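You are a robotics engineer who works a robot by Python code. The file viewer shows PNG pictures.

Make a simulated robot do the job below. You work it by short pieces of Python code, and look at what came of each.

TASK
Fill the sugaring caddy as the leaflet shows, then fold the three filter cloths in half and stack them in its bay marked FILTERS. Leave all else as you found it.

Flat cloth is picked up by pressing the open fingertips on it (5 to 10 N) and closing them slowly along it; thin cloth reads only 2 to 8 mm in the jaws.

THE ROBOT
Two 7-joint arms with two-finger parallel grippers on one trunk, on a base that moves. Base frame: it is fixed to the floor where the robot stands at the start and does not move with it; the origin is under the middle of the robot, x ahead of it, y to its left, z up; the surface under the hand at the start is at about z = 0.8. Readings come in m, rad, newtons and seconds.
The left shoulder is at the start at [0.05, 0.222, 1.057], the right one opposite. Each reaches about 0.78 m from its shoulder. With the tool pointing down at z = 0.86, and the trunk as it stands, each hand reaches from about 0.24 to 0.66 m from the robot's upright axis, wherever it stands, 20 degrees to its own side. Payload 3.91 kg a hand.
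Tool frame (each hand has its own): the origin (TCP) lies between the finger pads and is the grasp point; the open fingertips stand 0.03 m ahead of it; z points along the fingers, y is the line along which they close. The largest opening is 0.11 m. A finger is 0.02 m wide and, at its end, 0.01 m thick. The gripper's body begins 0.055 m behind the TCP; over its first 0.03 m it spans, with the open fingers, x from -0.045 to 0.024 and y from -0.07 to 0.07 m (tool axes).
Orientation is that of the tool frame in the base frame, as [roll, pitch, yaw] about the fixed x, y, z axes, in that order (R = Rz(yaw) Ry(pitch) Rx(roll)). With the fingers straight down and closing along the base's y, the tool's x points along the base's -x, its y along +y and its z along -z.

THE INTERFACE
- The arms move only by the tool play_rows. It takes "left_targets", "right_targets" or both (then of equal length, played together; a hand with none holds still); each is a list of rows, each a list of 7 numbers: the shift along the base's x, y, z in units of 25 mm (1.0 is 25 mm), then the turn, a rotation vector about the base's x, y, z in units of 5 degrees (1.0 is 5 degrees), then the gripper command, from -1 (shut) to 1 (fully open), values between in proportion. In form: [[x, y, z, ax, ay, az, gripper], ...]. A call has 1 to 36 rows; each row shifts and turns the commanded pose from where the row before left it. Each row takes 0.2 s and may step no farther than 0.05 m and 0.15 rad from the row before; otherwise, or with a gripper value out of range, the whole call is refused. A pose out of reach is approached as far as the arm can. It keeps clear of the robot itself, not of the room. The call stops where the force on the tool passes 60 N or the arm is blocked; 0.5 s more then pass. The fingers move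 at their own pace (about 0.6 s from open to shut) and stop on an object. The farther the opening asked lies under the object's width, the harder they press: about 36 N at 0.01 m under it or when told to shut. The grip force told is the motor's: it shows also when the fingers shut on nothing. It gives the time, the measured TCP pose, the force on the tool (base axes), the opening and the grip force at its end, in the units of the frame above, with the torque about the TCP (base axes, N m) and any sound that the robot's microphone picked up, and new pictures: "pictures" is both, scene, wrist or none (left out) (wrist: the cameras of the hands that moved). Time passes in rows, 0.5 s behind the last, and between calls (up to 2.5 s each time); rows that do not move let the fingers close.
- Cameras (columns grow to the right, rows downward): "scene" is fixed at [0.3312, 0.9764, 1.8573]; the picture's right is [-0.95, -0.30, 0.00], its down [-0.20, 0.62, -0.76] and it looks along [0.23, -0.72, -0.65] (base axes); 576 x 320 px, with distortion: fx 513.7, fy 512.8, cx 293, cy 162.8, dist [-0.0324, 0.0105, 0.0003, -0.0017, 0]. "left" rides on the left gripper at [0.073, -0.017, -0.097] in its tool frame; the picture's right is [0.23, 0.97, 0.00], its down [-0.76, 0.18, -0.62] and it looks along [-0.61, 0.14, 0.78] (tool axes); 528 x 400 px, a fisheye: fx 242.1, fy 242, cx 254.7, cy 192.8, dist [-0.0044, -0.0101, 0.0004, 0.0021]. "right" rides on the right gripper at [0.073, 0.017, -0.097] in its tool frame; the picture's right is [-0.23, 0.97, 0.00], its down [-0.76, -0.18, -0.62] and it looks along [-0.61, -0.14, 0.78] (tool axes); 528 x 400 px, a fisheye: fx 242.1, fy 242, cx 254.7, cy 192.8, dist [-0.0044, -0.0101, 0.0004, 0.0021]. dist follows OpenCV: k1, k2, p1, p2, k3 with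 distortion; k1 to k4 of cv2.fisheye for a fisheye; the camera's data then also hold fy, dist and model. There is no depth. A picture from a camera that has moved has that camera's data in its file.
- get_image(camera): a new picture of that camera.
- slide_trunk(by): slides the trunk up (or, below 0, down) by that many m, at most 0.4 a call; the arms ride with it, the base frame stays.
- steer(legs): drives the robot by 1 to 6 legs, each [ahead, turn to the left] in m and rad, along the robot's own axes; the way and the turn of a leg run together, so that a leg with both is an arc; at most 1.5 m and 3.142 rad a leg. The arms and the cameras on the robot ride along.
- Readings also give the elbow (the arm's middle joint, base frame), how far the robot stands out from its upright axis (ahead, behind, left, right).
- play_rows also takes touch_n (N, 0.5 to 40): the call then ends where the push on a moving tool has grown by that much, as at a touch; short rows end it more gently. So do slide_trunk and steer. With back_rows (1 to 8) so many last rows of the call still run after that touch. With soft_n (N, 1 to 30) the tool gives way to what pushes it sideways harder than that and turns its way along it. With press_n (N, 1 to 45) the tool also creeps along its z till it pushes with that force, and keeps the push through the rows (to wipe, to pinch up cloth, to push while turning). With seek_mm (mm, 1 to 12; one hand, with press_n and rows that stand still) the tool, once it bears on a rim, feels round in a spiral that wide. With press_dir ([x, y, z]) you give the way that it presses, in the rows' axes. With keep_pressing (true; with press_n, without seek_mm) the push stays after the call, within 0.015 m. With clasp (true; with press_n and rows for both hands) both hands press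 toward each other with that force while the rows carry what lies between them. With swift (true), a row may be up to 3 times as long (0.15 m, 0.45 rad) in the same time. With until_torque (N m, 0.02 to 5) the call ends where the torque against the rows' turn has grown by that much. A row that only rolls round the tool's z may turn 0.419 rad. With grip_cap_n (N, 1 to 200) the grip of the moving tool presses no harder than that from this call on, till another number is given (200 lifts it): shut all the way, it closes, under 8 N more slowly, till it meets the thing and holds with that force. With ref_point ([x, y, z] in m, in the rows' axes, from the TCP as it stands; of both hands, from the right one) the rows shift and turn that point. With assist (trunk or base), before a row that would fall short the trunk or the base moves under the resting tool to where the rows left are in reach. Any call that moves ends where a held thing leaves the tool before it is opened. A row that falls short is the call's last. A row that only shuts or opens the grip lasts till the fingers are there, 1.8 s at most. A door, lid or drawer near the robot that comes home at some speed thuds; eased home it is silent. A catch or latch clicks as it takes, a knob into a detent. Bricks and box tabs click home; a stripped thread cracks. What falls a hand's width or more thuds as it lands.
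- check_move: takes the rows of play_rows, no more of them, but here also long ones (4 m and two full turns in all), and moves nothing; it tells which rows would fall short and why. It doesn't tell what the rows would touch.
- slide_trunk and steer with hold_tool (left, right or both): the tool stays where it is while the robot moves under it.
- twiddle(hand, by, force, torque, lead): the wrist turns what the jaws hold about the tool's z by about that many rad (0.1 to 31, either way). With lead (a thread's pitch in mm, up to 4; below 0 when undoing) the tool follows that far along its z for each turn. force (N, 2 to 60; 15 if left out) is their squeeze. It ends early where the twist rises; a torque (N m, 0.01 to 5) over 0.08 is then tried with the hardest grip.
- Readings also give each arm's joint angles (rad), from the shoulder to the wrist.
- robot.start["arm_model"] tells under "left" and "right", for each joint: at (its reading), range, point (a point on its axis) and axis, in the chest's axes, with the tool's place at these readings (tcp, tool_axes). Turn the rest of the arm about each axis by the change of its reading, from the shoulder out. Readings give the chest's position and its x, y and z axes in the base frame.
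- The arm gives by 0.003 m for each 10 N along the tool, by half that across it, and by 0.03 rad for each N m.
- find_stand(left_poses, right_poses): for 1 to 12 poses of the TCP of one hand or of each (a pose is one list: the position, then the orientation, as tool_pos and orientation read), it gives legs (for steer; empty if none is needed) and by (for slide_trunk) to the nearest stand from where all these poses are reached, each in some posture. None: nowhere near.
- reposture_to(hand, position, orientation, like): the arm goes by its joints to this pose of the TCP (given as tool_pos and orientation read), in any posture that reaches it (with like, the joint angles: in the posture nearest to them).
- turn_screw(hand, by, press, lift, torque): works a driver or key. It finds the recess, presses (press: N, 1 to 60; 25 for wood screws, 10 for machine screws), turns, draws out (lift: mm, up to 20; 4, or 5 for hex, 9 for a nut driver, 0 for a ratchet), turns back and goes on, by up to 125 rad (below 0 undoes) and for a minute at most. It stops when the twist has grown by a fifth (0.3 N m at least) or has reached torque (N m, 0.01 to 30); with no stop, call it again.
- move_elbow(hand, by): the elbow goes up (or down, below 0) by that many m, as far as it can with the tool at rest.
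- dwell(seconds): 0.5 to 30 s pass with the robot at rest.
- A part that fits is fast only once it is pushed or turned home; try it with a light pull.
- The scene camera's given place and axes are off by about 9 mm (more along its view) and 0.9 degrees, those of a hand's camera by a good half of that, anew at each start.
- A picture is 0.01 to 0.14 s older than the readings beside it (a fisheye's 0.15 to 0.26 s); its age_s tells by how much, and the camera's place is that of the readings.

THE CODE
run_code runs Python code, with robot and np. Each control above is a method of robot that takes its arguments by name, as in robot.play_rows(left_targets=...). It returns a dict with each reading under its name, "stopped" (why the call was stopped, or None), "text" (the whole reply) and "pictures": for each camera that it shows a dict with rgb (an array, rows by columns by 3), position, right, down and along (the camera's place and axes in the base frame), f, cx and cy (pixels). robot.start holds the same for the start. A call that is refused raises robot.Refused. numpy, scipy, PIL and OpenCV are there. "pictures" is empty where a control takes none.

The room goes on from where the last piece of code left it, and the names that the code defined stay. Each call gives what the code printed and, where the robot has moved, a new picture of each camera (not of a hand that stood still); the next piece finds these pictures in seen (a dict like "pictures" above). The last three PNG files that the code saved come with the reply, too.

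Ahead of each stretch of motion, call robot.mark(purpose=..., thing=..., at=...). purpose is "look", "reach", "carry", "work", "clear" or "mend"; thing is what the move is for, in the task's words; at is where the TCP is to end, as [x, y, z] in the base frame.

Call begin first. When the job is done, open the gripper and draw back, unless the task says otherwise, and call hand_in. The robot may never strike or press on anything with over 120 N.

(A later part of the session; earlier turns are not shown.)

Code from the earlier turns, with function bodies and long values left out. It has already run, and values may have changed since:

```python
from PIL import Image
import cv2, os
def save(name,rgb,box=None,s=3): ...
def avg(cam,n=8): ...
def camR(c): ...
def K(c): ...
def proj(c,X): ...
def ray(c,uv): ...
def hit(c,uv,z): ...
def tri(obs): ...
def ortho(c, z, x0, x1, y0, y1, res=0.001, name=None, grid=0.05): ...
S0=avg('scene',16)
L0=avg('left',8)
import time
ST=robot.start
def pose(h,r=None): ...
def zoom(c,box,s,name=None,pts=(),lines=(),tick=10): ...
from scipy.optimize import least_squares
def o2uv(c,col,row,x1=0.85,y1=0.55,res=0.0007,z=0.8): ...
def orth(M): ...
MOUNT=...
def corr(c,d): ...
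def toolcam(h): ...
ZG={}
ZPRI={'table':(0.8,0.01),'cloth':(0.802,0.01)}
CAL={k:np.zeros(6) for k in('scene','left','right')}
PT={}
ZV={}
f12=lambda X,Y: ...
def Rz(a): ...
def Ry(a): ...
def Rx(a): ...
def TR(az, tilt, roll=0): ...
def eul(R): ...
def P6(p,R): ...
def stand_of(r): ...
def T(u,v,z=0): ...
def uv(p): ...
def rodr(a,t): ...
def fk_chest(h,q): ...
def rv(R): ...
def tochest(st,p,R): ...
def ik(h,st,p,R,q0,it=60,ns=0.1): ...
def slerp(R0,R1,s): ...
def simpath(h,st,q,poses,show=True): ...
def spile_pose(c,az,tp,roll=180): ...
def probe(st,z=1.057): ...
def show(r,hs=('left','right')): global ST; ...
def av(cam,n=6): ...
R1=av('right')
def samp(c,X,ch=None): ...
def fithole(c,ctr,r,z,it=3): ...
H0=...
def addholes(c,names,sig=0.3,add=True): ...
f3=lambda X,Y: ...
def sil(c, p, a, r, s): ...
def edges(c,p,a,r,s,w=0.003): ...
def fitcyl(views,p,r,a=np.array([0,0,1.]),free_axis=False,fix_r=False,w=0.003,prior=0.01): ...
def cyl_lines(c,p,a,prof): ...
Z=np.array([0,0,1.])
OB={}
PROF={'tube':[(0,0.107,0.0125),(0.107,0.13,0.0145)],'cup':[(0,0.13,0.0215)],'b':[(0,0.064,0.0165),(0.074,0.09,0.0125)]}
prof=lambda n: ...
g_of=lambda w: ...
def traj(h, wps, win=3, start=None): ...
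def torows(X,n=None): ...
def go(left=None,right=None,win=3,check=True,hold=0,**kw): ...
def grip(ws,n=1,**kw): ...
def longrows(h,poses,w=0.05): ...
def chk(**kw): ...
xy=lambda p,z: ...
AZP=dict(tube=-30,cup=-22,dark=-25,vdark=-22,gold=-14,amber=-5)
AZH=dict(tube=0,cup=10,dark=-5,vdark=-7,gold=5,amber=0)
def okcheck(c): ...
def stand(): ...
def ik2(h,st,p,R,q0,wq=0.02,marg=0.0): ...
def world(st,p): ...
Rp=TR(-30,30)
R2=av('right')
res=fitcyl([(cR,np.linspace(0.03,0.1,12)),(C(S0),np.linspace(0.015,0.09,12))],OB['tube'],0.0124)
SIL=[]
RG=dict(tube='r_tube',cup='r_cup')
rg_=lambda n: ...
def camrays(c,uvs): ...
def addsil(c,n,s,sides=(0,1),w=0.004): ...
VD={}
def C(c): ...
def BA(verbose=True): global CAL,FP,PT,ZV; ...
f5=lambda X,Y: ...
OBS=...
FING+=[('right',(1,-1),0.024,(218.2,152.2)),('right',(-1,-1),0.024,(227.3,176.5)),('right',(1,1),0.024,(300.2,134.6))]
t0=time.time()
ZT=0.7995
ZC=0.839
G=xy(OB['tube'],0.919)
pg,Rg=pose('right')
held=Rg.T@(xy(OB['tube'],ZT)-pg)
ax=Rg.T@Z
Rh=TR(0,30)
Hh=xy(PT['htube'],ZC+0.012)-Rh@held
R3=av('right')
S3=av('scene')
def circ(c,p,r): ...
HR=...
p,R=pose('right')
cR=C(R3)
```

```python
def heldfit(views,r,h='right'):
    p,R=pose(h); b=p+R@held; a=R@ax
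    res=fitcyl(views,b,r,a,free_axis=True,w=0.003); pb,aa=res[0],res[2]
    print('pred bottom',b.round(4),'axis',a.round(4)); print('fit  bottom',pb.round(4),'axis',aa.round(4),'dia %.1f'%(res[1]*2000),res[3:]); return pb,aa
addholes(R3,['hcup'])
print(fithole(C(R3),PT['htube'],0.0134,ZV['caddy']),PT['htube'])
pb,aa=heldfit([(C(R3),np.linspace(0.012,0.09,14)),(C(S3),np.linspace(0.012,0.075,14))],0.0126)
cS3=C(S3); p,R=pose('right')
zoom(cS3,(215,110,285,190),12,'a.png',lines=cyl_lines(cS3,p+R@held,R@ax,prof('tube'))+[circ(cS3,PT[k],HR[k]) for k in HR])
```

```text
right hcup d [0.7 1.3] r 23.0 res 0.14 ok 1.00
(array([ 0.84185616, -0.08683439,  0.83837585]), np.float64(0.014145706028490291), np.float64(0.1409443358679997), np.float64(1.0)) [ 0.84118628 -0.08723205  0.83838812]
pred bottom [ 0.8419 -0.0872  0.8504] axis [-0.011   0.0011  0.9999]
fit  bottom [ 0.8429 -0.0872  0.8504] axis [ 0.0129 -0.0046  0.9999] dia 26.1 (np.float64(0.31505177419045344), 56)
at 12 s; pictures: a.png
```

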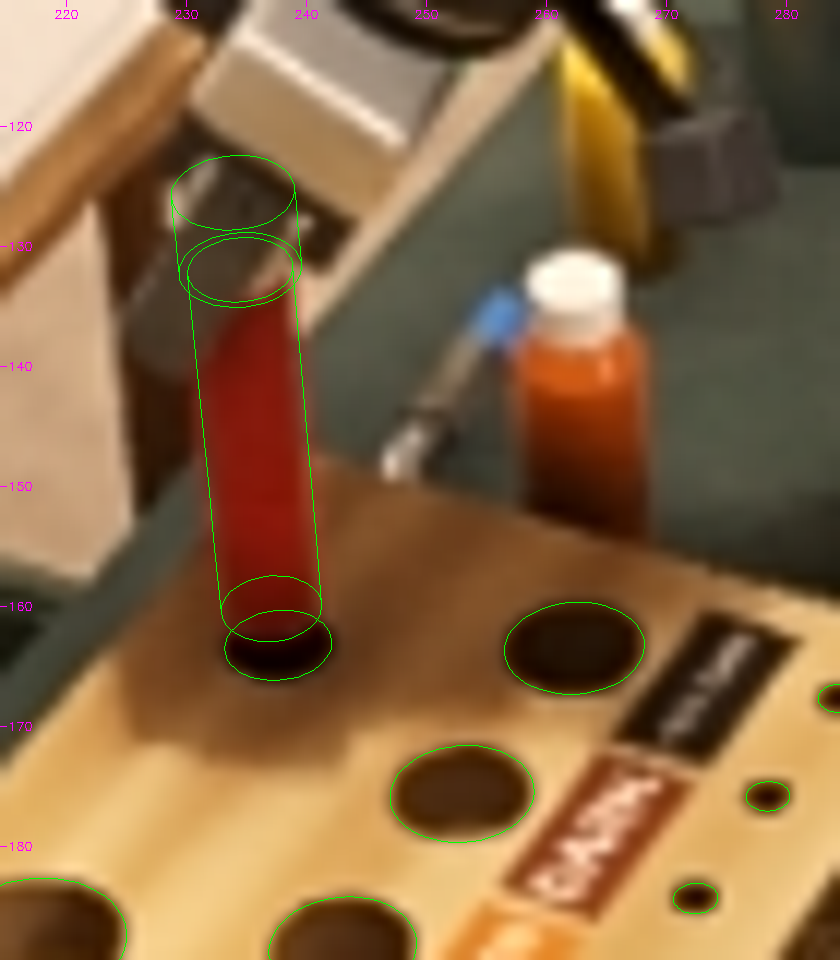

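```python
p,R=pose('right'); print('F0',ST['right_wrist_force'])
d=np.array([-0.0007,0.0003,0])
r=go(right=[(p+d-[0,0,0.007],R,0,0.007),(p+d-[0,0,0.049],R,0,0.005)],win=1,touch_n=7)
p2,R2_=pose('right'); print('bottom',(p2+R2_@held).round(4))
```

```text
F0 [-1.6, -1.9, -0.1]
t 14.6 stopped: stopped in row 11 (right hand): the force on the tool changed by as much as was asked; the commanded pose now lies on the row's line, as far along as the tool got | base [0.1554, 0.0095, 0.344] chest [0.152, 0.0124, 1.0571]
right [0.839, -0.0861, 0.9311] [180.   30.4 179.7] F [-1.2, -1.4, 0.5] M [0.13, -0.07, 0.31] w 0.0286 gf 35.8 q [-0.974, 2.525, 0.661, 1.363, -1.426, 0.867, -2.142] elb [0.531, -0.26, 1.185]
>> ["right joints allow a turn about the tool's z of: [5.061, -0.873]", "stopped in row 11 (right hand): the force on the tool changed by as much as was asked; the commanded pose now lies on the row's line, as far along as the tool got"]
  n 11 right err mm [-0.4  0.6 10.1] deg [ 0.06 -0.   -0.08]
bottom [ 0.8408 -0.0862  0.8115]
at 15 s; pictures: scene, right
```

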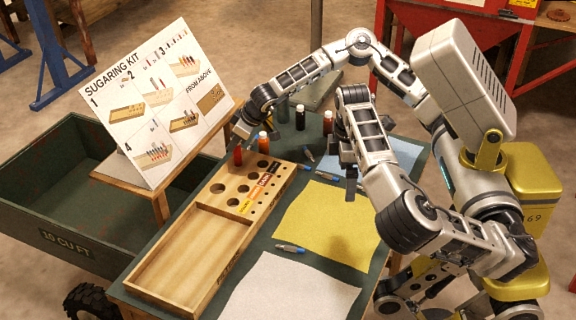

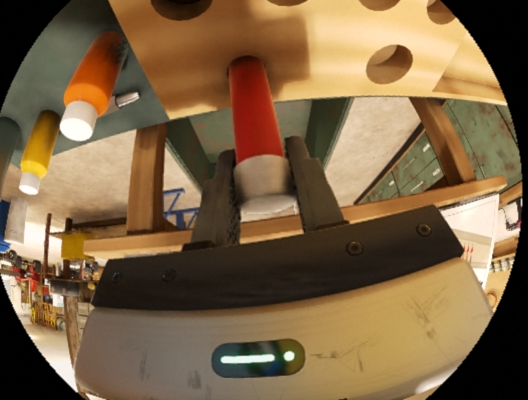

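```python
R4=av('right'); cR=C(R4)
addholes(R4,['hcup'])
a=zoom(cR,(355,35,425,95),12,lines=[circ(cR,xy(PT['hcup']+[0.0005,0.001,0],z),0.023) for z in (0.839,0.815,0.810,0.805)])
c3=C(R3); b=zoom(c3,(335,5,405,65),12,lines=[circ(c3,xy(PT['hcup']+[0.0007,0.0013,0],z),0.023) for z in (0.839,0.815,0.810,0.805)])
Image.fromarray(np.hstack([a,b])).save('a.png')
p,R=pose('right')
zoom(cR,(170,0,420,250),5,'b.png',lines=cyl_lines(cR,p+R@held,R@ax,prof('tube'))+[circ(cR,PT[k],HR[k]) for k in HR])
```

```text
right hcup d [0.5 1.1] r 22.9 res 0.14 ok 1.00
at 15 s; pictures: a.png, b.png
```

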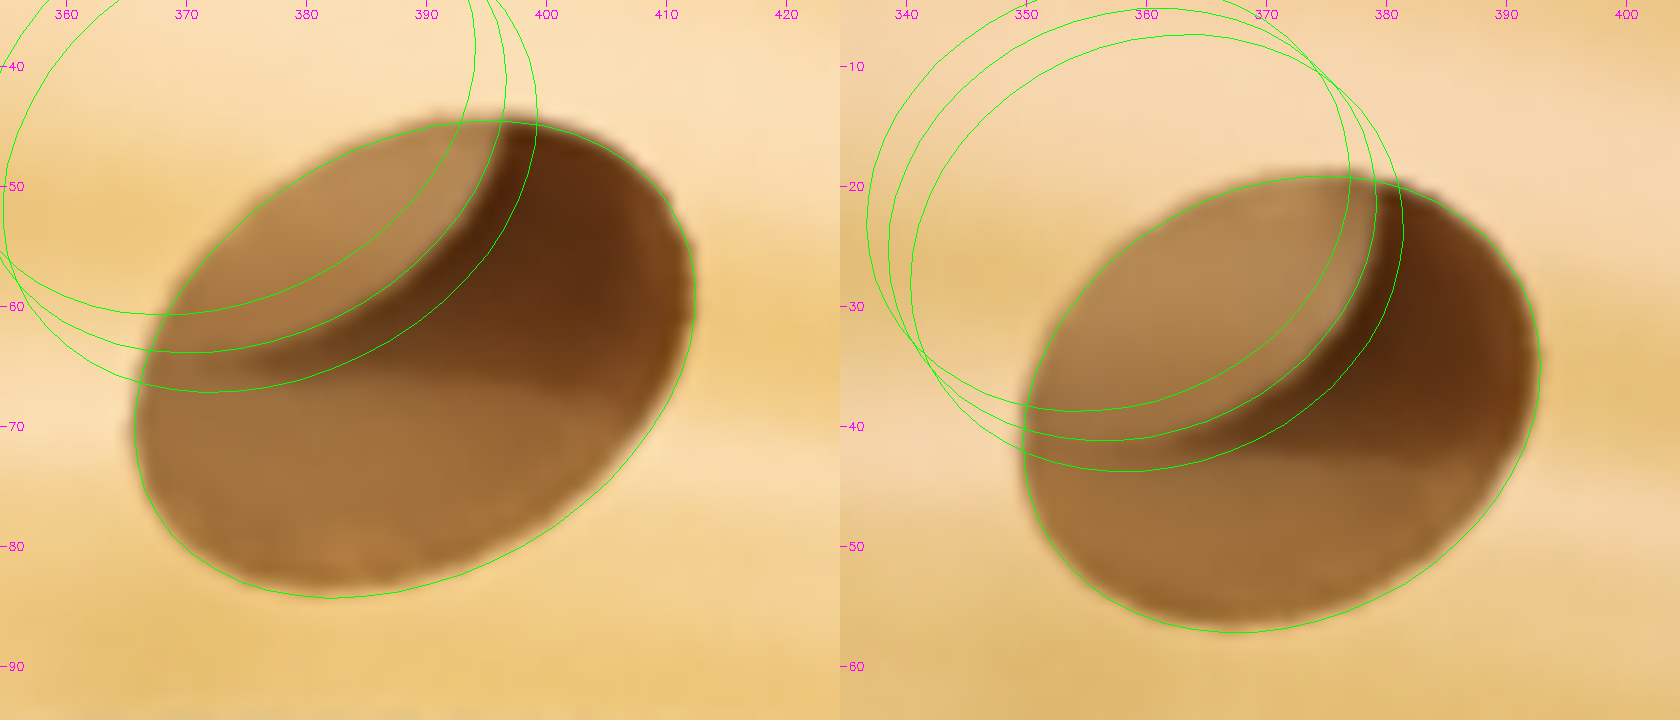

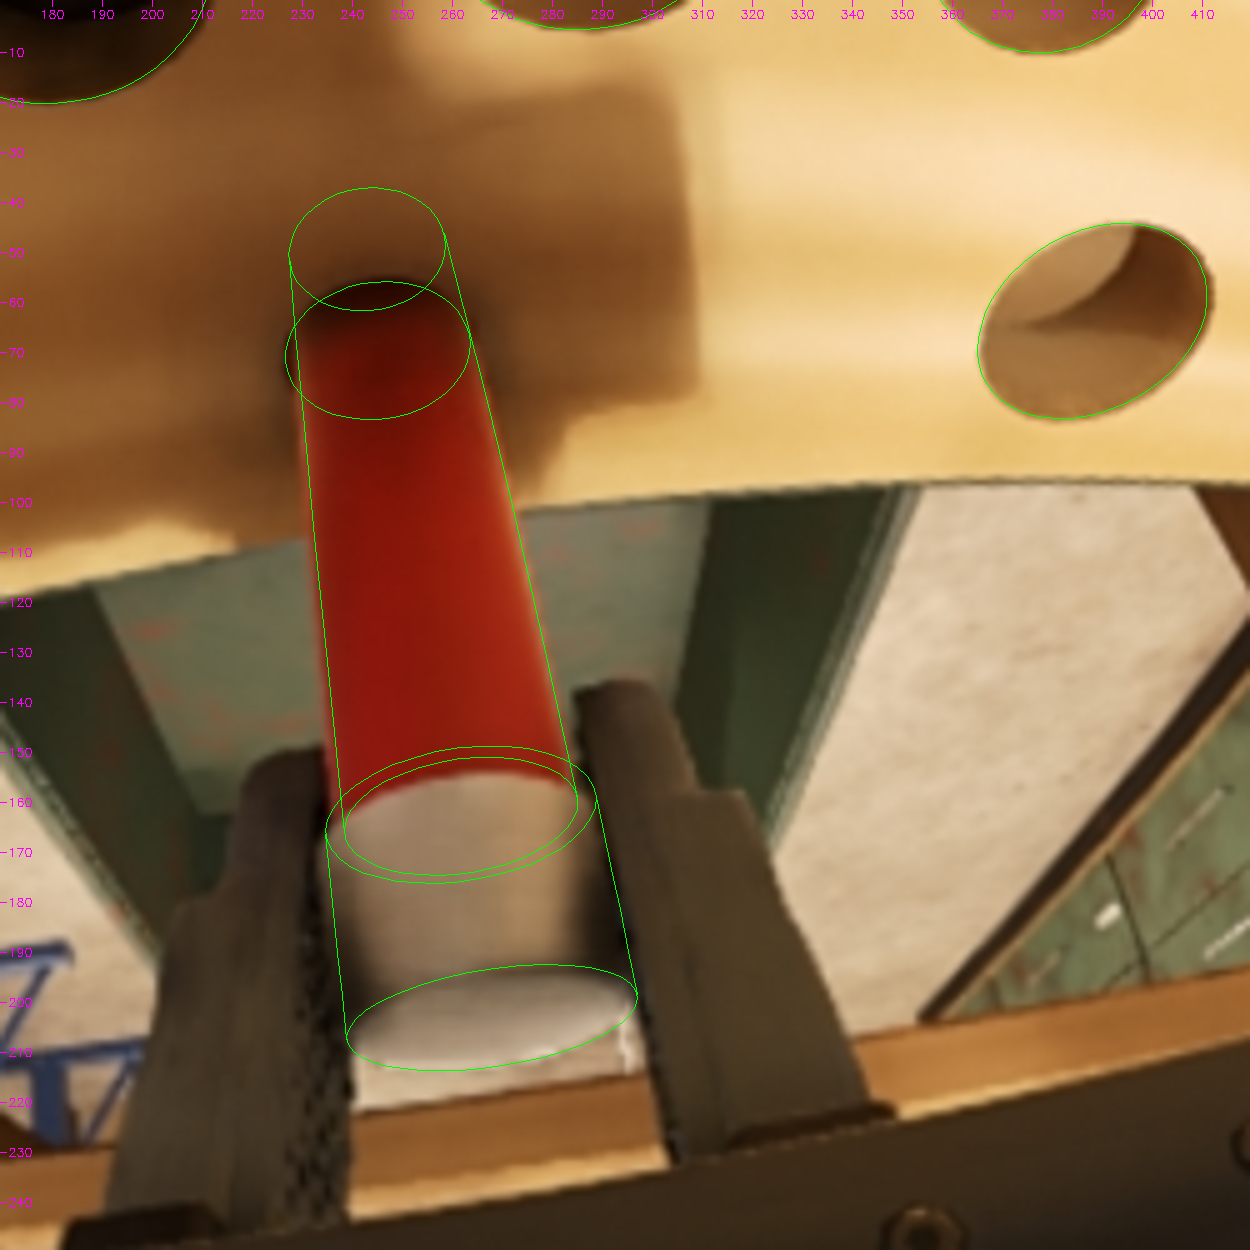

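```python
BA(False)
for n in OB:
    if n!='tube': OB[n]=xy(PT[n+'T'],ZV['table'])
print({k:round(float(v),4) for k,v in ZV.items()},OB['cup'],PT['hcup'])
st=stand(); qR=np.array(ST['right_joint angles']); p,R=pose('right')
up=p-0.05*R[:,2]+[0,0,0.04]; q1,e=ik2('right',st,up,R,qR); print(up,q1.round(2),e)
Rp=TR(-18,35); pre=xy(OB['cup'],0.912)-0.12*Rp[:,2]; print(pre)
for g in ([-0.8,1.4,1.0,1.6,-2,1.6,-2.3],[0,1.3,0.3,1.6,-2,1.6,-2.3],[0.5,1.3,0,1.6,-2,1.6,-2.3],[1.5,1.4,-1,1.6,-2,1.6,-2.3],[0.3,1.1,0.3,1.6,-2.3,1.8,-2.3],[2.0,1.3,2.0,1.6,-1,1.2,-2.3],[2.5,1.0,2.4,1.6,-1,1.2,-2.3]):
    q,e=ik2('right',st,pre,Rp,g)
    path=np.array([world(st,fk_chest('right',q1+(q-q1)*s)[0]) for s in np.linspace(0,1,21)])
    print(q.round(2),'%.4f'%e,'elb',world(st,fk_chest('right',q)[2][3]).round(2),'zmin %.3f'%path[:,2].min(),'mid',path[10].round(2))
```

```text
{'caddy': 0.8385, 'cloth': 0.8006, 'table': 0.799, 'h_b': 0.8886, 'r_b': 0.0162, 'r_cup': 0.0214, 'r_tube': 0.0126} [ 0.7962952  -0.38501316  0.79900775] [0.85736148 0.03078284 0.83859858]
[ 0.81368072 -0.08593803  1.01421505] [-0.79  2.5   0.7   1.42 -1.35  1.04 -2.19] 1.088941449664491e-06
[ 0.73083477 -0.36374378  1.01029825]
[-0.71  1.56  1.09  1.78 -1.95  1.52 -2.34] 0.0000 elb [ 0.39 -0.46  1.06] zmin 1.010 mid [ 0.79 -0.22  1.02]
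[ 0.06  1.54  0.33  1.78 -1.97  1.54 -2.35] 0.0000 elb [ 0.39 -0.45  1.05] zmin 1.010 mid [ 0.78 -0.3   1.06]
[ 0.38  1.4   0.13  1.78 -2.09  1.67 -2.42] 0.0000 elb [ 0.41 -0.45  1.02] zmin 1.010 mid [ 0.76 -0.34  1.07]
[ 1.43  1.58 -1.07  1.78 -1.94  1.51 -2.34] 0.0000 elb [ 0.39 -0.46  1.06] zmin 1.004 mid [ 0.72 -0.44  1.09]
[ 0.48  1.24  0.17  1.78 -2.23  1.81 -2.51] 0.0000 elb [ 0.43 -0.43  0.98] zmin 1.010 mid [ 0.76 -0.37  1.08]
[ 2.95  0.44  2.57  1.78 -0.55  0.37 -2.78] 0.0000 elb [ 0.38 -0.29  1.31] zmin 0.769 mid [ 0.04 -0.56  1.32]
[ 2.95  0.44  2.57  1.78 -0.55  0.37 -2.78] 0.0000 elb [ 0.38 -0.29  1.31] zmin 0.769 mid [ 0.04 -0.56  1.32]
at 15 s; pictures: none, as the robot has not moved
```

```python
robot.mark(purpose='clear',thing='red tube',at=up.tolist())
grip({'right':0.056})
go(right=[(p-0.035*R[:,2],R,0.056,0.025),(up,R,0.066)],win=2)
G=xy(OB['cup'],0.913)
robot.mark(purpose='reach',thing='steel cup',at=G.tolist())
q,e=ik2('right',st,pre,Rp,[0.45,1.3,0.15,1.78,-2.15,1.75,-2.45]); print(q)
r=show(robot.reposture_to(hand='right',position=pre.tolist(),orientation=eul(Rp),like=q.tolist()),['right'])
Rh=TR(10,35); zg=0.913
seq=[(G,Rp),(xy(G,zg+0.11),Rp),(xy(PT['hcup'],zg+0.11),Rh),(xy(PT['hcup'],zg+0.011),Rh),(xy(PT['hcup'],zg+0.08),Rh)]
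for n in('dark','vdark','gold','amber'):
    Ra=TR(AZP[n],35);Rb=TR(AZH[n],35); zg=0.876
    seq+=[(xy(OB[n],zg+0.08),Ra),(xy(OB[n],zg),Ra),(xy(OB[n],zg+0.11),Ra),(xy(PT['h'+n],zg+0.11),Rb),(xy(PT['h'+n],zg+0.011),Rb)]
chk(right=seq[:15])
R5=av('right'); cR=C(R5)
zoom(cR,(150,0,450,200),5,'a.png',lines=sum([cyl_lines(cR,OB[n],Z,prof(n)) for n in OB if n!='tube'],[]))
```

```text
t 15.1 stopped: None | base [0.1554, 0.0095, 0.344] chest [0.152, 0.0124, 1.0572]
right [0.8392, -0.087, 0.9299] [180.   30.4 179.8] F [-1.5, -0.8, -0.5] M [0.02, -0.04, 0.26] w 0.0557 gf 0.0 q [-0.976, 2.524, 0.66, 1.363, -1.426, 0.866, -2.143] elb [0.531, -0.261, 1.184]
>> ["right joints allow a turn about the tool's z of: [5.061, -0.873]"]
t 16.8 stopped: None | base [0.1554, 0.0095, 0.344] chest [0.152, 0.0124, 1.0568]
right [0.8128, -0.0858, 1.0147] [180.   30.5 179.8] F [-0.9, -0.3, -1.9] M [-0.1, 0.0, -0.07] w 0.067 gf 0.0 q [-0.798, 2.487, 0.726, 1.428, -1.37, 1.052, -2.187] elb [0.506, -0.279, 1.216]
>> ["right joints allow a turn about the tool's z of: [5.236, -0.698]"]
  n 5 right err mm [-0.9  0.1  0.5] deg [-0.   -0.06  0.11]
[ 0.43628594  1.31395178  0.15033649  1.78260766 -2.16501905  1.74855947
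 -2.46568099]
t 19.5 stopped: None | base [0.1554, 0.0095, 0.344] chest [0.1522, 0.0125, 1.0574]
right [0.7309, -0.3635, 1.0103] [180.   35.1 161.7] F [0.2, -1.5, 0.5] M [0.1, 0.24, 0.14] w 0.067 gf 0.1 q [0.265, 1.491, 0.168, 1.785, -2.016, 1.59, -2.367] elb [0.396, -0.452, 1.043]
every row is in reach
at 19 s; pictures: scene, right, a.png
```

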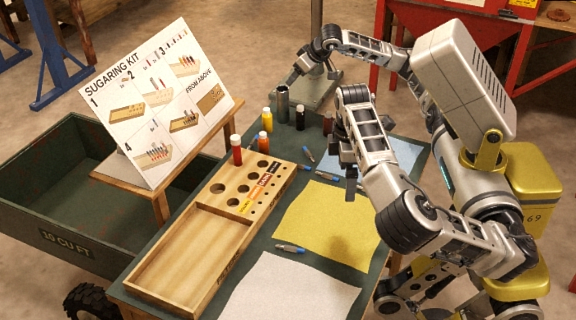

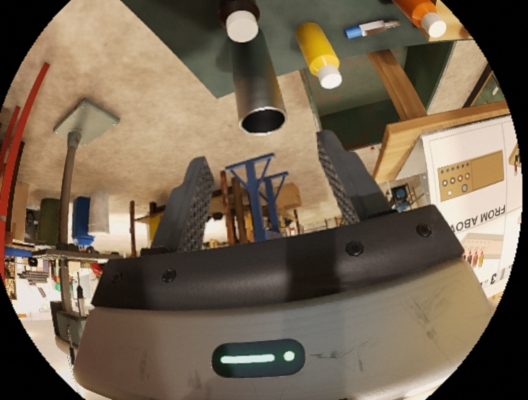

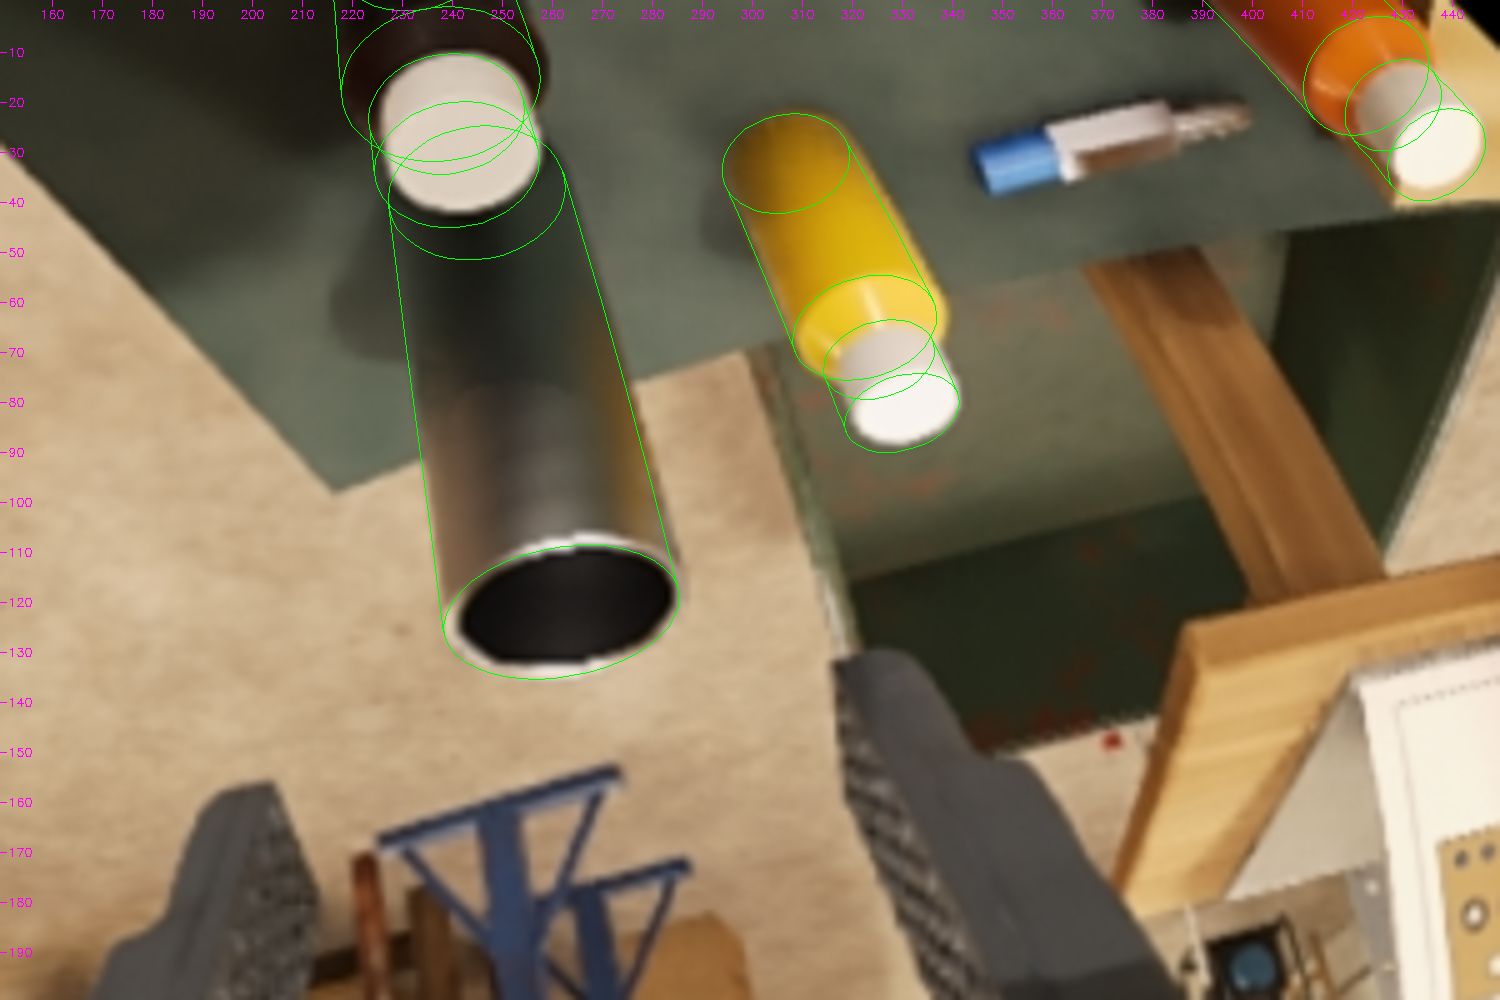

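```python
f5=lambda X,Y:np.array([150+X/5-0.5,Y/5-0.5])
OBS+=[(R5,'cupT',f5(565,605),0.6),(R5,'goldT',f5(903,405),0.8),(R5,'amberT',f5(1433,147),0.8),(R5,'tFR',f5(333,493),0.6)]
for n,s in dict(cup=(0.05,0.11),gold=(0.008,0.05)).items(): addsil(R5,n,s,w=0.003)
BA()
for n in OB:
    if n!='tube': OB[n]=xy(PT[n+'T'],ZV['table'])
print(OB,PT['hcup'])
ZT=ZV['table']; ZC=ZV['caddy']
def grasp(n,G,Rp,w):
    global held,ax,pg,Rg
    grip({'right':0.0})
    pg,Rg=pose('right'); held=Rg.T@(xy(OB[n],ZT)-pg); held[1]=0; ax=Rg.T@Z; print('held',held.round(4),ax.round(3))
G=xy(OB['cup'],0.913)
go(right=[(G,Rp,0.064,0.03)],win=2.5)
grasp('cup',G,Rp,0.064)
Rh=Rz(28)@Rg; Hh=xy(PT['hcup'],ZC+0.012)-Rh@held
robot.mark(purpose='carry',thing='steel cup',at=(Hh-[0,0,0.04]).tolist())
go(right=[(xy(pg,1.028),Rg,0,0.03),([0.772,-0.05,1.028],Rz(20)@Rg,0),(xy(Hh,1.0),Rh,0,0.03),(Hh,Rh,0,0.02)])
def look_held(n,r,s1,s2,box=(170,0,420,250)):
    global Rv,Sv,pb,aa
    Rv=av('right'); Sv=av('scene'); cR=C(Rv); cs=C(Sv); p,R=pose('right')
    print('hole',PT['h'+n].round(4),'fit',fithole(cR,PT['h'+n],HR['h'+n]+0.0004,ZV['caddy']))
    pb,aa=heldfit([(cR,np.linspace(*s1,14)),(cs,np.linspace(*s2,14))],r)
    a=zoom(cR,box,4,lines=cyl_lines(cR,p+R@held,R@ax,prof(n))+[circ(cR,PT[k],HR[k]+0.0004) for k in HR])
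    u=proj(cs,PT['h'+n]).astype(int); b=zoom(cs,(u[0]-25,u[1]-60,u[0]+25,u[1]+23),12,lines=cyl_lines(cs,p+R@held,R@ax,prof(n))+[circ(cs,PT[k],HR[k]) for k in HR])
    m=min(len(a),len(b)); Image.fromarray(np.hstack([a[:m],b[:m]])).save('a.png')
look_held('cup',0.0214,(0.012,0.07),(0.012,0.07))
```

```text
cost 68.6 n 581
scene [1.9 0.4 5.8] [ 0.56  0.04 -0.55]
left [-4.5  0.5  1.2] [ 0.33 -0.17 -0.7 ]
right [-5.3  2.   0.1] [-0.08 -0.28 -0.6 ]
[0.0094 0.03   0.001 ] {'caddy': 0.8381, 'cloth': 0.8003, 'table': 0.7988, 'h_b': 0.8877, 'r_b': 0.0164, 'r_cup': 0.0214, 'r_tube': 0.0126}
 view right [-0.1 -0.1 -0. ] [-0.02  0.01  0.02]
 view right [-0.  -0.1 -0. ] [-0.01  0.    0.01]
 view right [-0.3  0.5  0.2] [ 0.09  0.03 -0.01]
   ('right', 'cupT', array([1. , 0.2]))
   ('right', 'sil', 'darkT', array([-0.8, -0.8, -0.7, -0.7, -0.5, -0.5, -0.6, -0.7, -1.1, -1.1, -1. ,
       -1. , -0.7, -0.5, -0.3, -0. ]))
   ('right', 'sil', 'amberT', array([-1. , -1. , -0.8, -0.1,  0.3,  0.4,  0.6,  0.8, -0.5, -0.6, -1.1,
       -0.6, -0.8, -0.2,  1. ,  1. ]))
   ('right', 'sil', 'goldT', array([0.6, 0.7, 0.6, 0.7, 0.7, 0.9, 0.7, 0.9, 0.9, 0.6, 0.7, 0.9, 0.9,
       0.9, 0.7, 0.9]))
   ('left', 'fing', [[0.2, -0.1], [-0.3, -0.1], [0.1, 0.2], [-0.2, 0.0]])
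   ('right', 'fing', [[0.0, 0.2], [-0.1, -0.5], [-0.0, 0.2], [-0.1, 0.3], [0.2, -0.2], [0.2, 0.2], [-0.2, -0.1]])
{'tube': array([ 0.7074997 , -0.41712394,  0.79894396]), 'cup': array([ 0.79636429, -0.384384  ,  0.79878636]), 'dark': array([ 0.63167722, -0.35345251,  0.79878636]), 'vdark': array([ 0.7280116 , -0.35955497,  0.79878636]), 'amber': array([ 0.79700595, -0.1889736 ,  0.79878636]), 'gold': array([ 0.82807405, -0.31452617,  0.79878636])} [0.85758133 0.03092838 0.83818568]
t 21.1 stopped: None | base [0.1554, 0.0095, 0.344] chest [0.152, 0.0124, 1.0577]
right [0.7965, -0.3849, 0.9127] [-180.    34.9  162.2] F [-1.8, 0.5, 0.9] M [-0.18, 0.1, 0.22] w 0.064 gf 0.1 q [0.51, 1.283, -0.208, 1.515, -2.217, 1.375, -2.503] elb [0.426, -0.428, 0.99]
>> ["right joints allow a turn about the tool's z of: [5.934, -0.524]"]
  n 7 right err mm [ 0.1 -0.5 -0.3] deg [0.05 0.1  0.22]
t 22.1 stopped: None | base [0.1554, 0.0095, 0.344] chest [0.152, 0.0124, 1.0577]
right [0.7965, -0.3846, 0.9131] [180.   35.  162.2] F [-1.8, 0.7, 1.1] M [-0.2, 0.06, 0.17] w 0.0424 gf 36.0 q [0.51, 1.283, -0.206, 1.517, -2.217, 1.374, -2.501] elb [0.426, -0.428, 0.99]
>> ["right joints allow a turn about the tool's z of: [5.934, -0.524]"]
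held [0.0657 0.     0.0935] [-0.574 -0.    -0.819]
t 26.8 stopped: None | base [0.1554, 0.0095, 0.344] chest [0.1522, 0.0124, 1.0558]
right [0.8581, 0.0314, 0.9642] [-179.9   35.2 -169.7] F [-0.3, -1.3, -1.8] M [-0.01, 0.02, 0.46] w 0.0424 gf 36.1 q [1.415, 0.436, -1.016, 1.117, -2.332, 1.464, -2.459] elb [0.57, -0.192, 1.023]
>> ["right joints allow a turn about the tool's z of: [5.76, -0.524]"]
  n 22 right err mm [ 0.3  0.4 -0.2] deg [-0.02 -0.18  0.05]
hole [0.8576 0.0309 0.8382] fit (array([0.85623885, 0.03011638, 0.83810034]), np.float64(0.0229986932603793), np.float64(0.23203109771589325), np.float64(0.9166666666666666))
pred bottom [0.8583 0.0313 0.8499] axis [-3.1e-03  4.0e-04  1.0e+00]
fit  bottom [0.8549 0.0313 0.8499] axis [-0.0078 -0.0067  0.9999] dia 42.9 (np.float64(0.16874115995235103), 56)
at 27 s; pictures: scene, right, a.png
```

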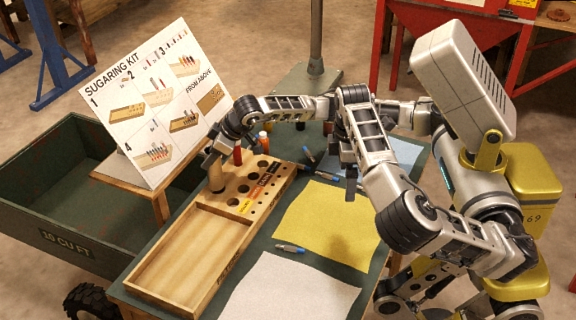

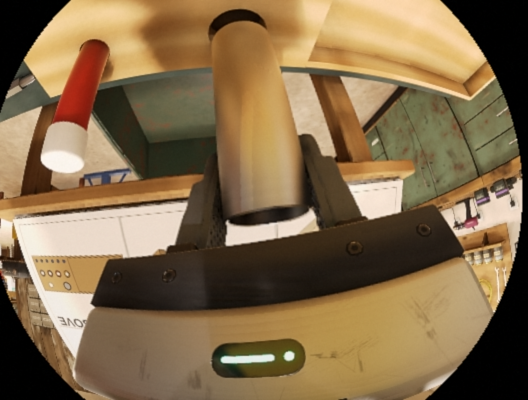

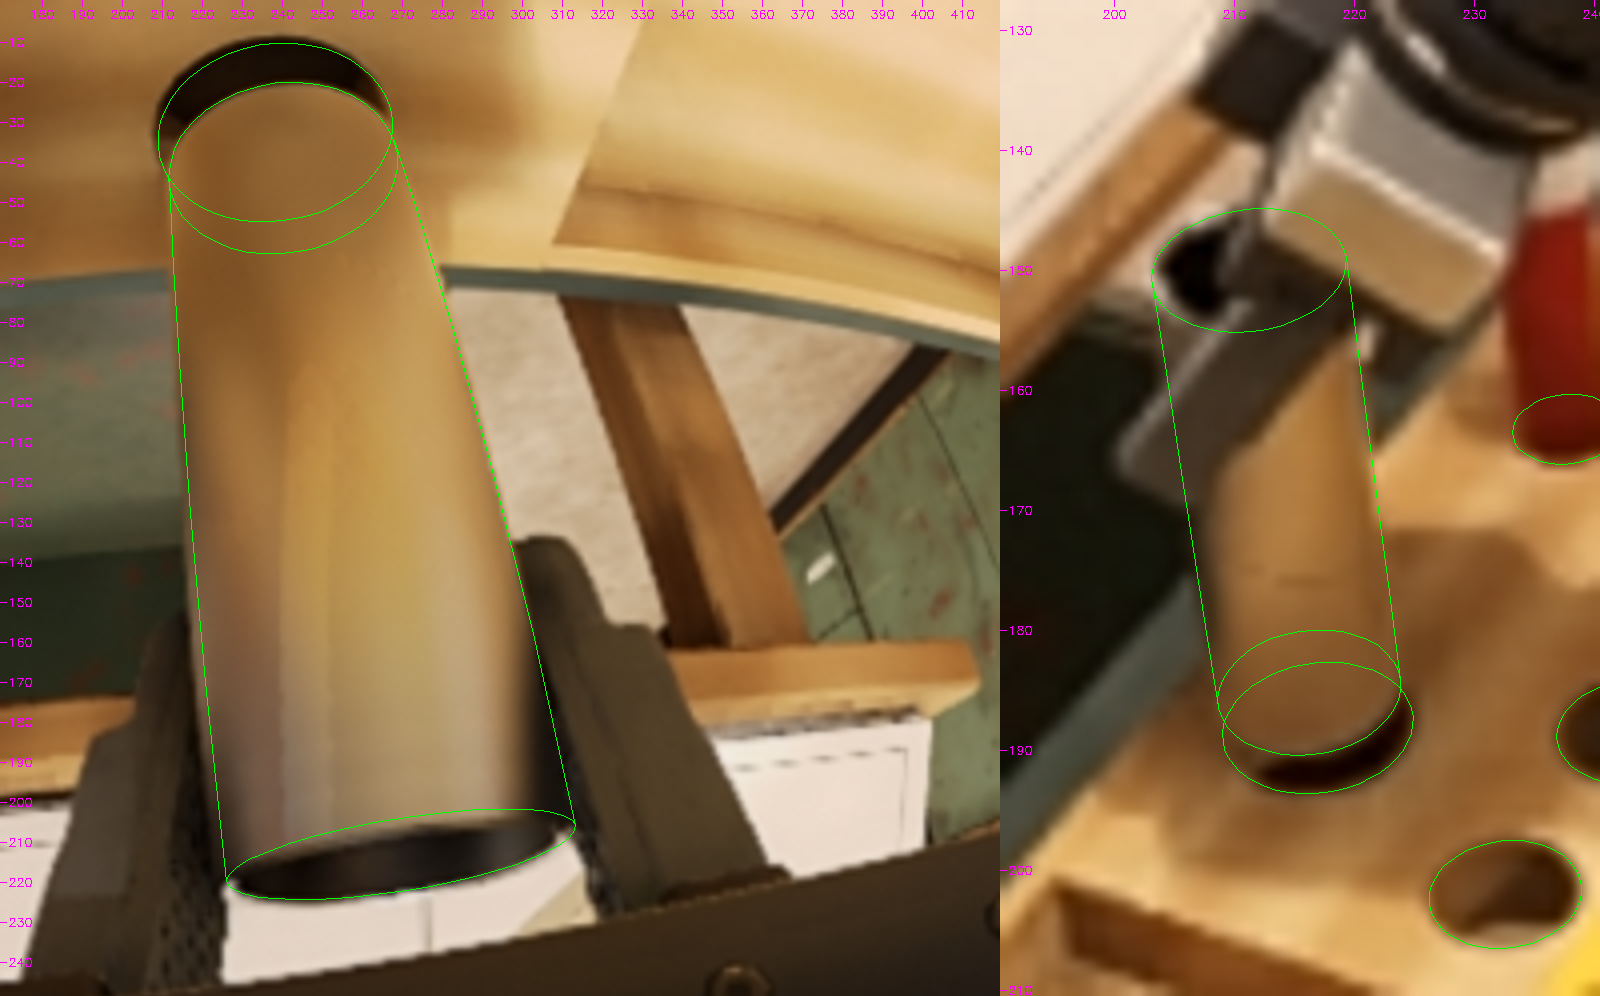

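```python
def insert(d,zfloor=0.8105,h='right'):
    p,R=pose(h); b=p+R@held; d=np.array([d[0],d[1],0])
    r=go(**{h:[(p+d-[0,0,0.006],R,0,0.007),(p+d-[0,0,b[2]-zfloor+0.003],R,0,0.005)]},win=1,touch_n=6)
    p2,R2_=pose(h); print('bottom',(p2+R2_@held).round(4)); return (p2+R2_@held)[2]
zb=insert([-0.0013,-0.0011])
```

```text
t 29.7 stopped: stopped in row 10 (right hand): the force on the tool changed by as much as was asked; the commanded pose now lies on the row's line, as far along as the tool got | base [0.1554, 0.0095, 0.344] chest [0.152, 0.0124, 1.0575]
right [0.8565, 0.0301, 0.925] [-179.8   35.2 -169.6] F [-1.5, -0.1, 0.1] M [-0.21, -0.19, 0.25] w 0.0424 gf 36.8 q [1.323, 0.452, -1.005, 1.155, -2.382, 1.414, -2.435] elb [0.566, -0.198, 1.0]
>> ["right joints allow a turn about the tool's z of: [5.585, -0.698]", "stopped in row 10 (right hand): the force on the tool changed by as much as was asked; the commanded pose now lies on the row's line, as far along as the tool got"]
  n 10 right err mm [-0.3 -0.2  3.2] deg [-0.09 -0.02  0.05]
bottom [0.8567 0.0298 0.8107]
at 30 s; pictures: scene, right
```

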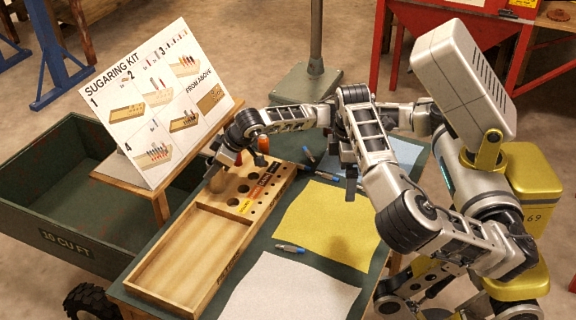

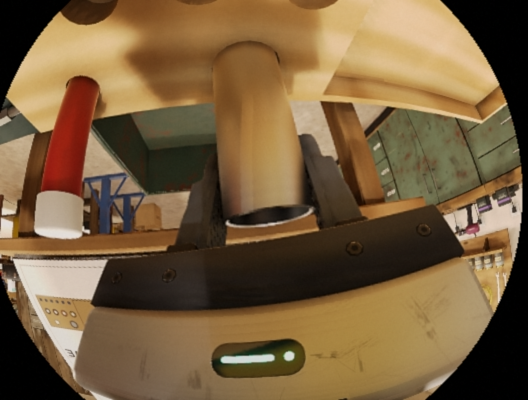

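```python
def bgrasp(n,az,dz=0):
    R=TR(az,35); return xy(OB[n],ZT+0.059+dz)-0.014*R[:,2],R
p,R=pose('right')
robot.mark(purpose='clear',thing='steel cup',at=(p-0.04*R[:,2]+[-0.01,0,0.02]).tolist())
grip({'right':0.064})
G,Rp=bgrasp('gold',-8)
robot.mark(purpose='reach',thing='golden bottle',at=G.tolist())
go(right=[(p-0.07*R[:,2],R,0.064,0.025),([0.765,-0.12,0.995],TR(0,35),0.056),(G-0.07*Rp[:,2],Rp,0.052)])
def look_pick(n,s=(0.008,0.05),box=(150,0,400,220)):
    global Rv
    Rv=av('right'); cR=C(Rv)
    res=fitcyl([(cR,np.linspace(*s,12)),(C(S0),np.linspace(0.03 if n=='amber' else 0.01,0.055,12))],OB[n],0.0162); print(n,'moved by',((res[0]-OB[n])*1000).round(1),'dia %.1f'%(res[1]*2000),res[3:])
    zoom(cR,box,4,'a.png',lines=cyl_lines(cR,OB[n],Z,prof(n))); return res[0]
PROF['b']=[(0,0.066,0.0162),(0.075,0.089,0.012)]
o=look_pick('gold')
```

```text
t 30.2 stopped: None | base [0.1554, 0.0095, 0.344] chest [0.152, 0.0124, 1.0576]
right [0.8565, 0.0301, 0.925] [-179.8   35.2 -169.6] F [-1.9, -0.1, 0.0] M [-0.16, -0.15, 0.26] w 0.0643 gf 0.2 q [1.323, 0.452, -1.005, 1.155, -2.382, 1.412, -2.435] elb [0.566, -0.198, 1.0]
>> ["right joints allow a turn about the tool's z of: [5.585, -0.698]"]
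t 33.6 stopped: None | base [0.1554, 0.0095, 0.344] chest [0.152, 0.0124, 1.0576]
right [0.7806, -0.3083, 0.9261] [179.5  34.7 171.8] F [-0.9, 0.0, -0.8] M [-0.16, 0.17, 0.19] w 0.0525 gf 0.0 q [0.944, 1.412, -0.784, 1.702, -2.042, 1.288, -2.391] elb [0.426, -0.435, 1.033]
>> ["right joints allow a turn about the tool's z of: [5.934, -0.524]"]
  n 15 right err mm [ 0.2 -0.5 -0.5] deg [0.44 0.22 0.05]
gold moved by [ 2.5 -3.2  0. ] dia 34.5 (np.float64(0.19244529703128382), 48)
at 34 s; pictures: scene, right, a.png
```

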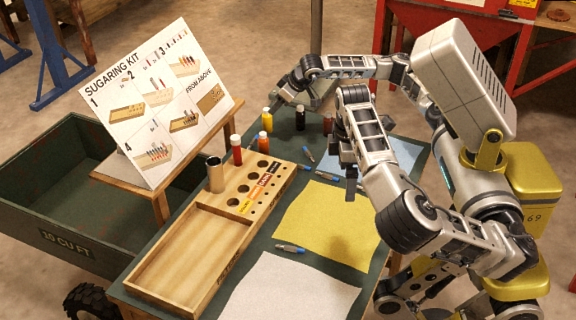

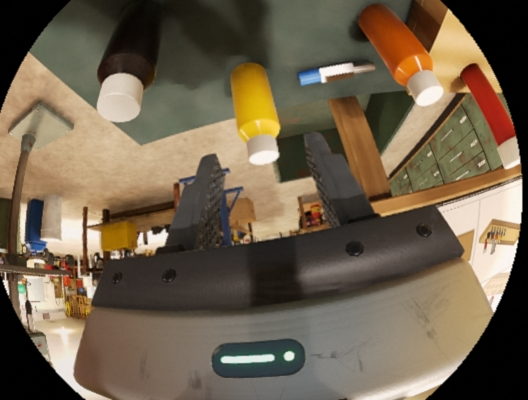

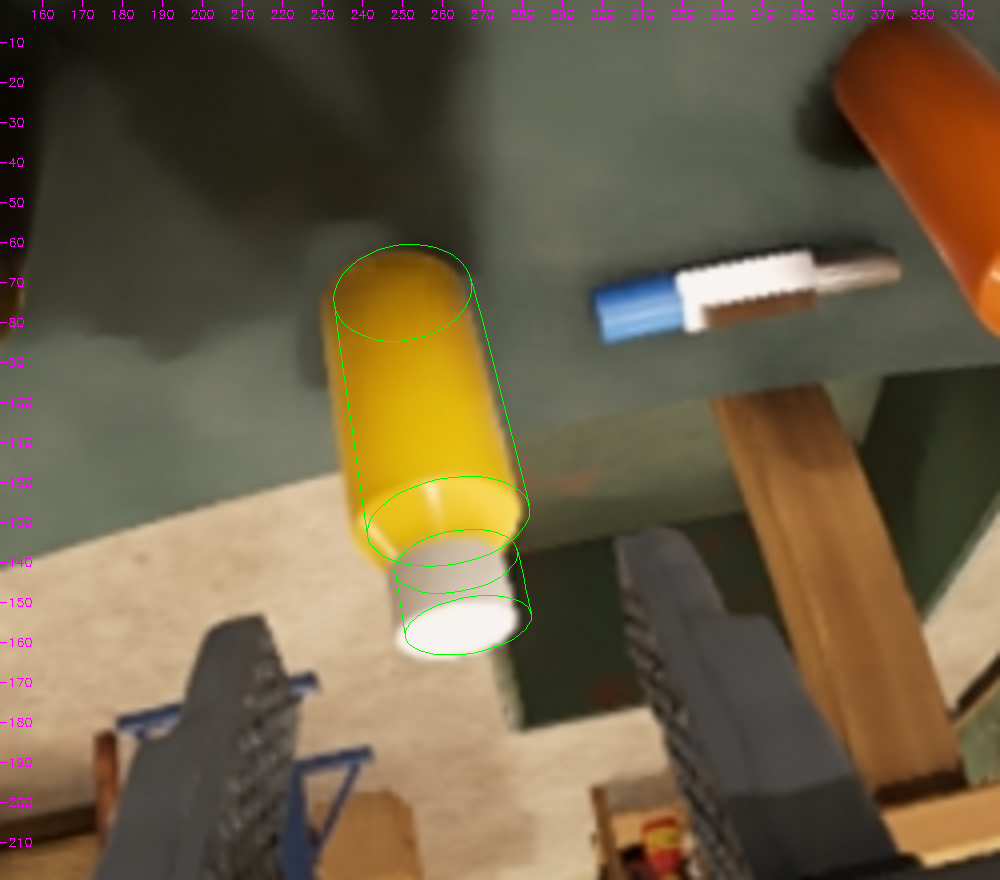

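```python
OB['gold']=OB['gold']+[0.001,-0.002,0]
G,Rp=bgrasp('gold',-8)
go(right=[(G,Rp,0.05,0.025)],win=2)
grasp('gold',G,Rp,0)
Rh=Rz(10)@Rg; Hh=xy(PT['hgold'],ZC+0.012)-Rh@held; zc=Hh[2]+0.012
robot.mark(purpose='carry',thing='golden bottle',at=(Hh-[0,0,0.04]).tolist())
go(right=[(xy(pg,zc),Rg,0,0.025),([0.735,-0.235,zc+0.005],Rg,0,0.03),([0.735,-0.12,zc+0.005],Rz(5)@Rg,0),(xy(Hh,zc),Rh,0,0.035),(Hh,Rh,0,0.012)],win=2.5)
look_held('gold',0.0162,(0.008,0.045),(0.008,0.035))
```

```text
t 35.0 stopped: None | base [0.1554, 0.0095, 0.344] chest [0.152, 0.0124, 1.0576]
right [0.8207, -0.3156, 0.869] [-179.6   35.   172.4] F [-1.7, -0.4, 0.4] M [-0.09, 0.1, 0.31] w 0.0494 gf 0.1 q [0.901, 1.281, -0.831, 1.496, -2.133, 1.159, -2.459] elb [0.449, -0.416, 1.007]
>> ["right joints allow a turn about the tool's z of: [5.934, -0.524]"]
  n 5 right err mm [-0.4 -0.2 -0.3] deg [-0.31  0.03  0.19]
t 35.5 stopped: None | base [0.1554, 0.0095, 0.344] chest [0.1519, 0.0124, 1.0576]
right [0.8206, -0.3149, 0.8695] [-179.6   35.   172.4] F [-1.3, -0.4, 0.3] M [-0.05, 0.03, 0.31] w 0.033 gf 35.9 q [0.902, 1.279, -0.831, 1.497, -2.133, 1.161, -2.457] elb [0.449, -0.416, 1.006]
>> ["right joints allow a turn about the tool's z of: [5.934, -0.524]"]
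held [0.0335 0.     0.0629] [-0.574 -0.005 -0.819]
t 39.8 stopped: None | base [0.1554, 0.0095, 0.344] chest [0.1521, 0.0124, 1.0585]
right [0.7856, 0.0697, 0.9208] [-179.5   35.  -177.6] F [-0.8, -0.8, -1.6] M [-0.16, -0.02, 0.28] w 0.0328 gf 36.2 q [1.285, 0.403, -1.056, 1.405, -2.478, 1.637, -2.08] elb [0.564, -0.184, 0.989]
>> ["right joints allow a turn about the tool's z of: [5.236, -1.047]"]
  n 19 right err mm [ 0.4  0.1 -0. ] deg [-0.09 -0.   -0.09]
hole [0.7938 0.0695 0.8381] fit (array([0.79444171, 0.06900501, 0.83810034]), np.float64(0.018151976377238564), np.float64(0.14693994063529406), np.float64(1.0))
pred bottom [0.7942 0.0695 0.8501] axis [-1.0e-04  1.6e-03  1.0e+00]
fit  bottom [0.7923 0.069  0.8501] axis [ 0.0054 -0.0046  1.    ] dia 33.3 (np.float64(0.3098261583171506), 56)
at 40 s; pictures: scene, right, a.png
```

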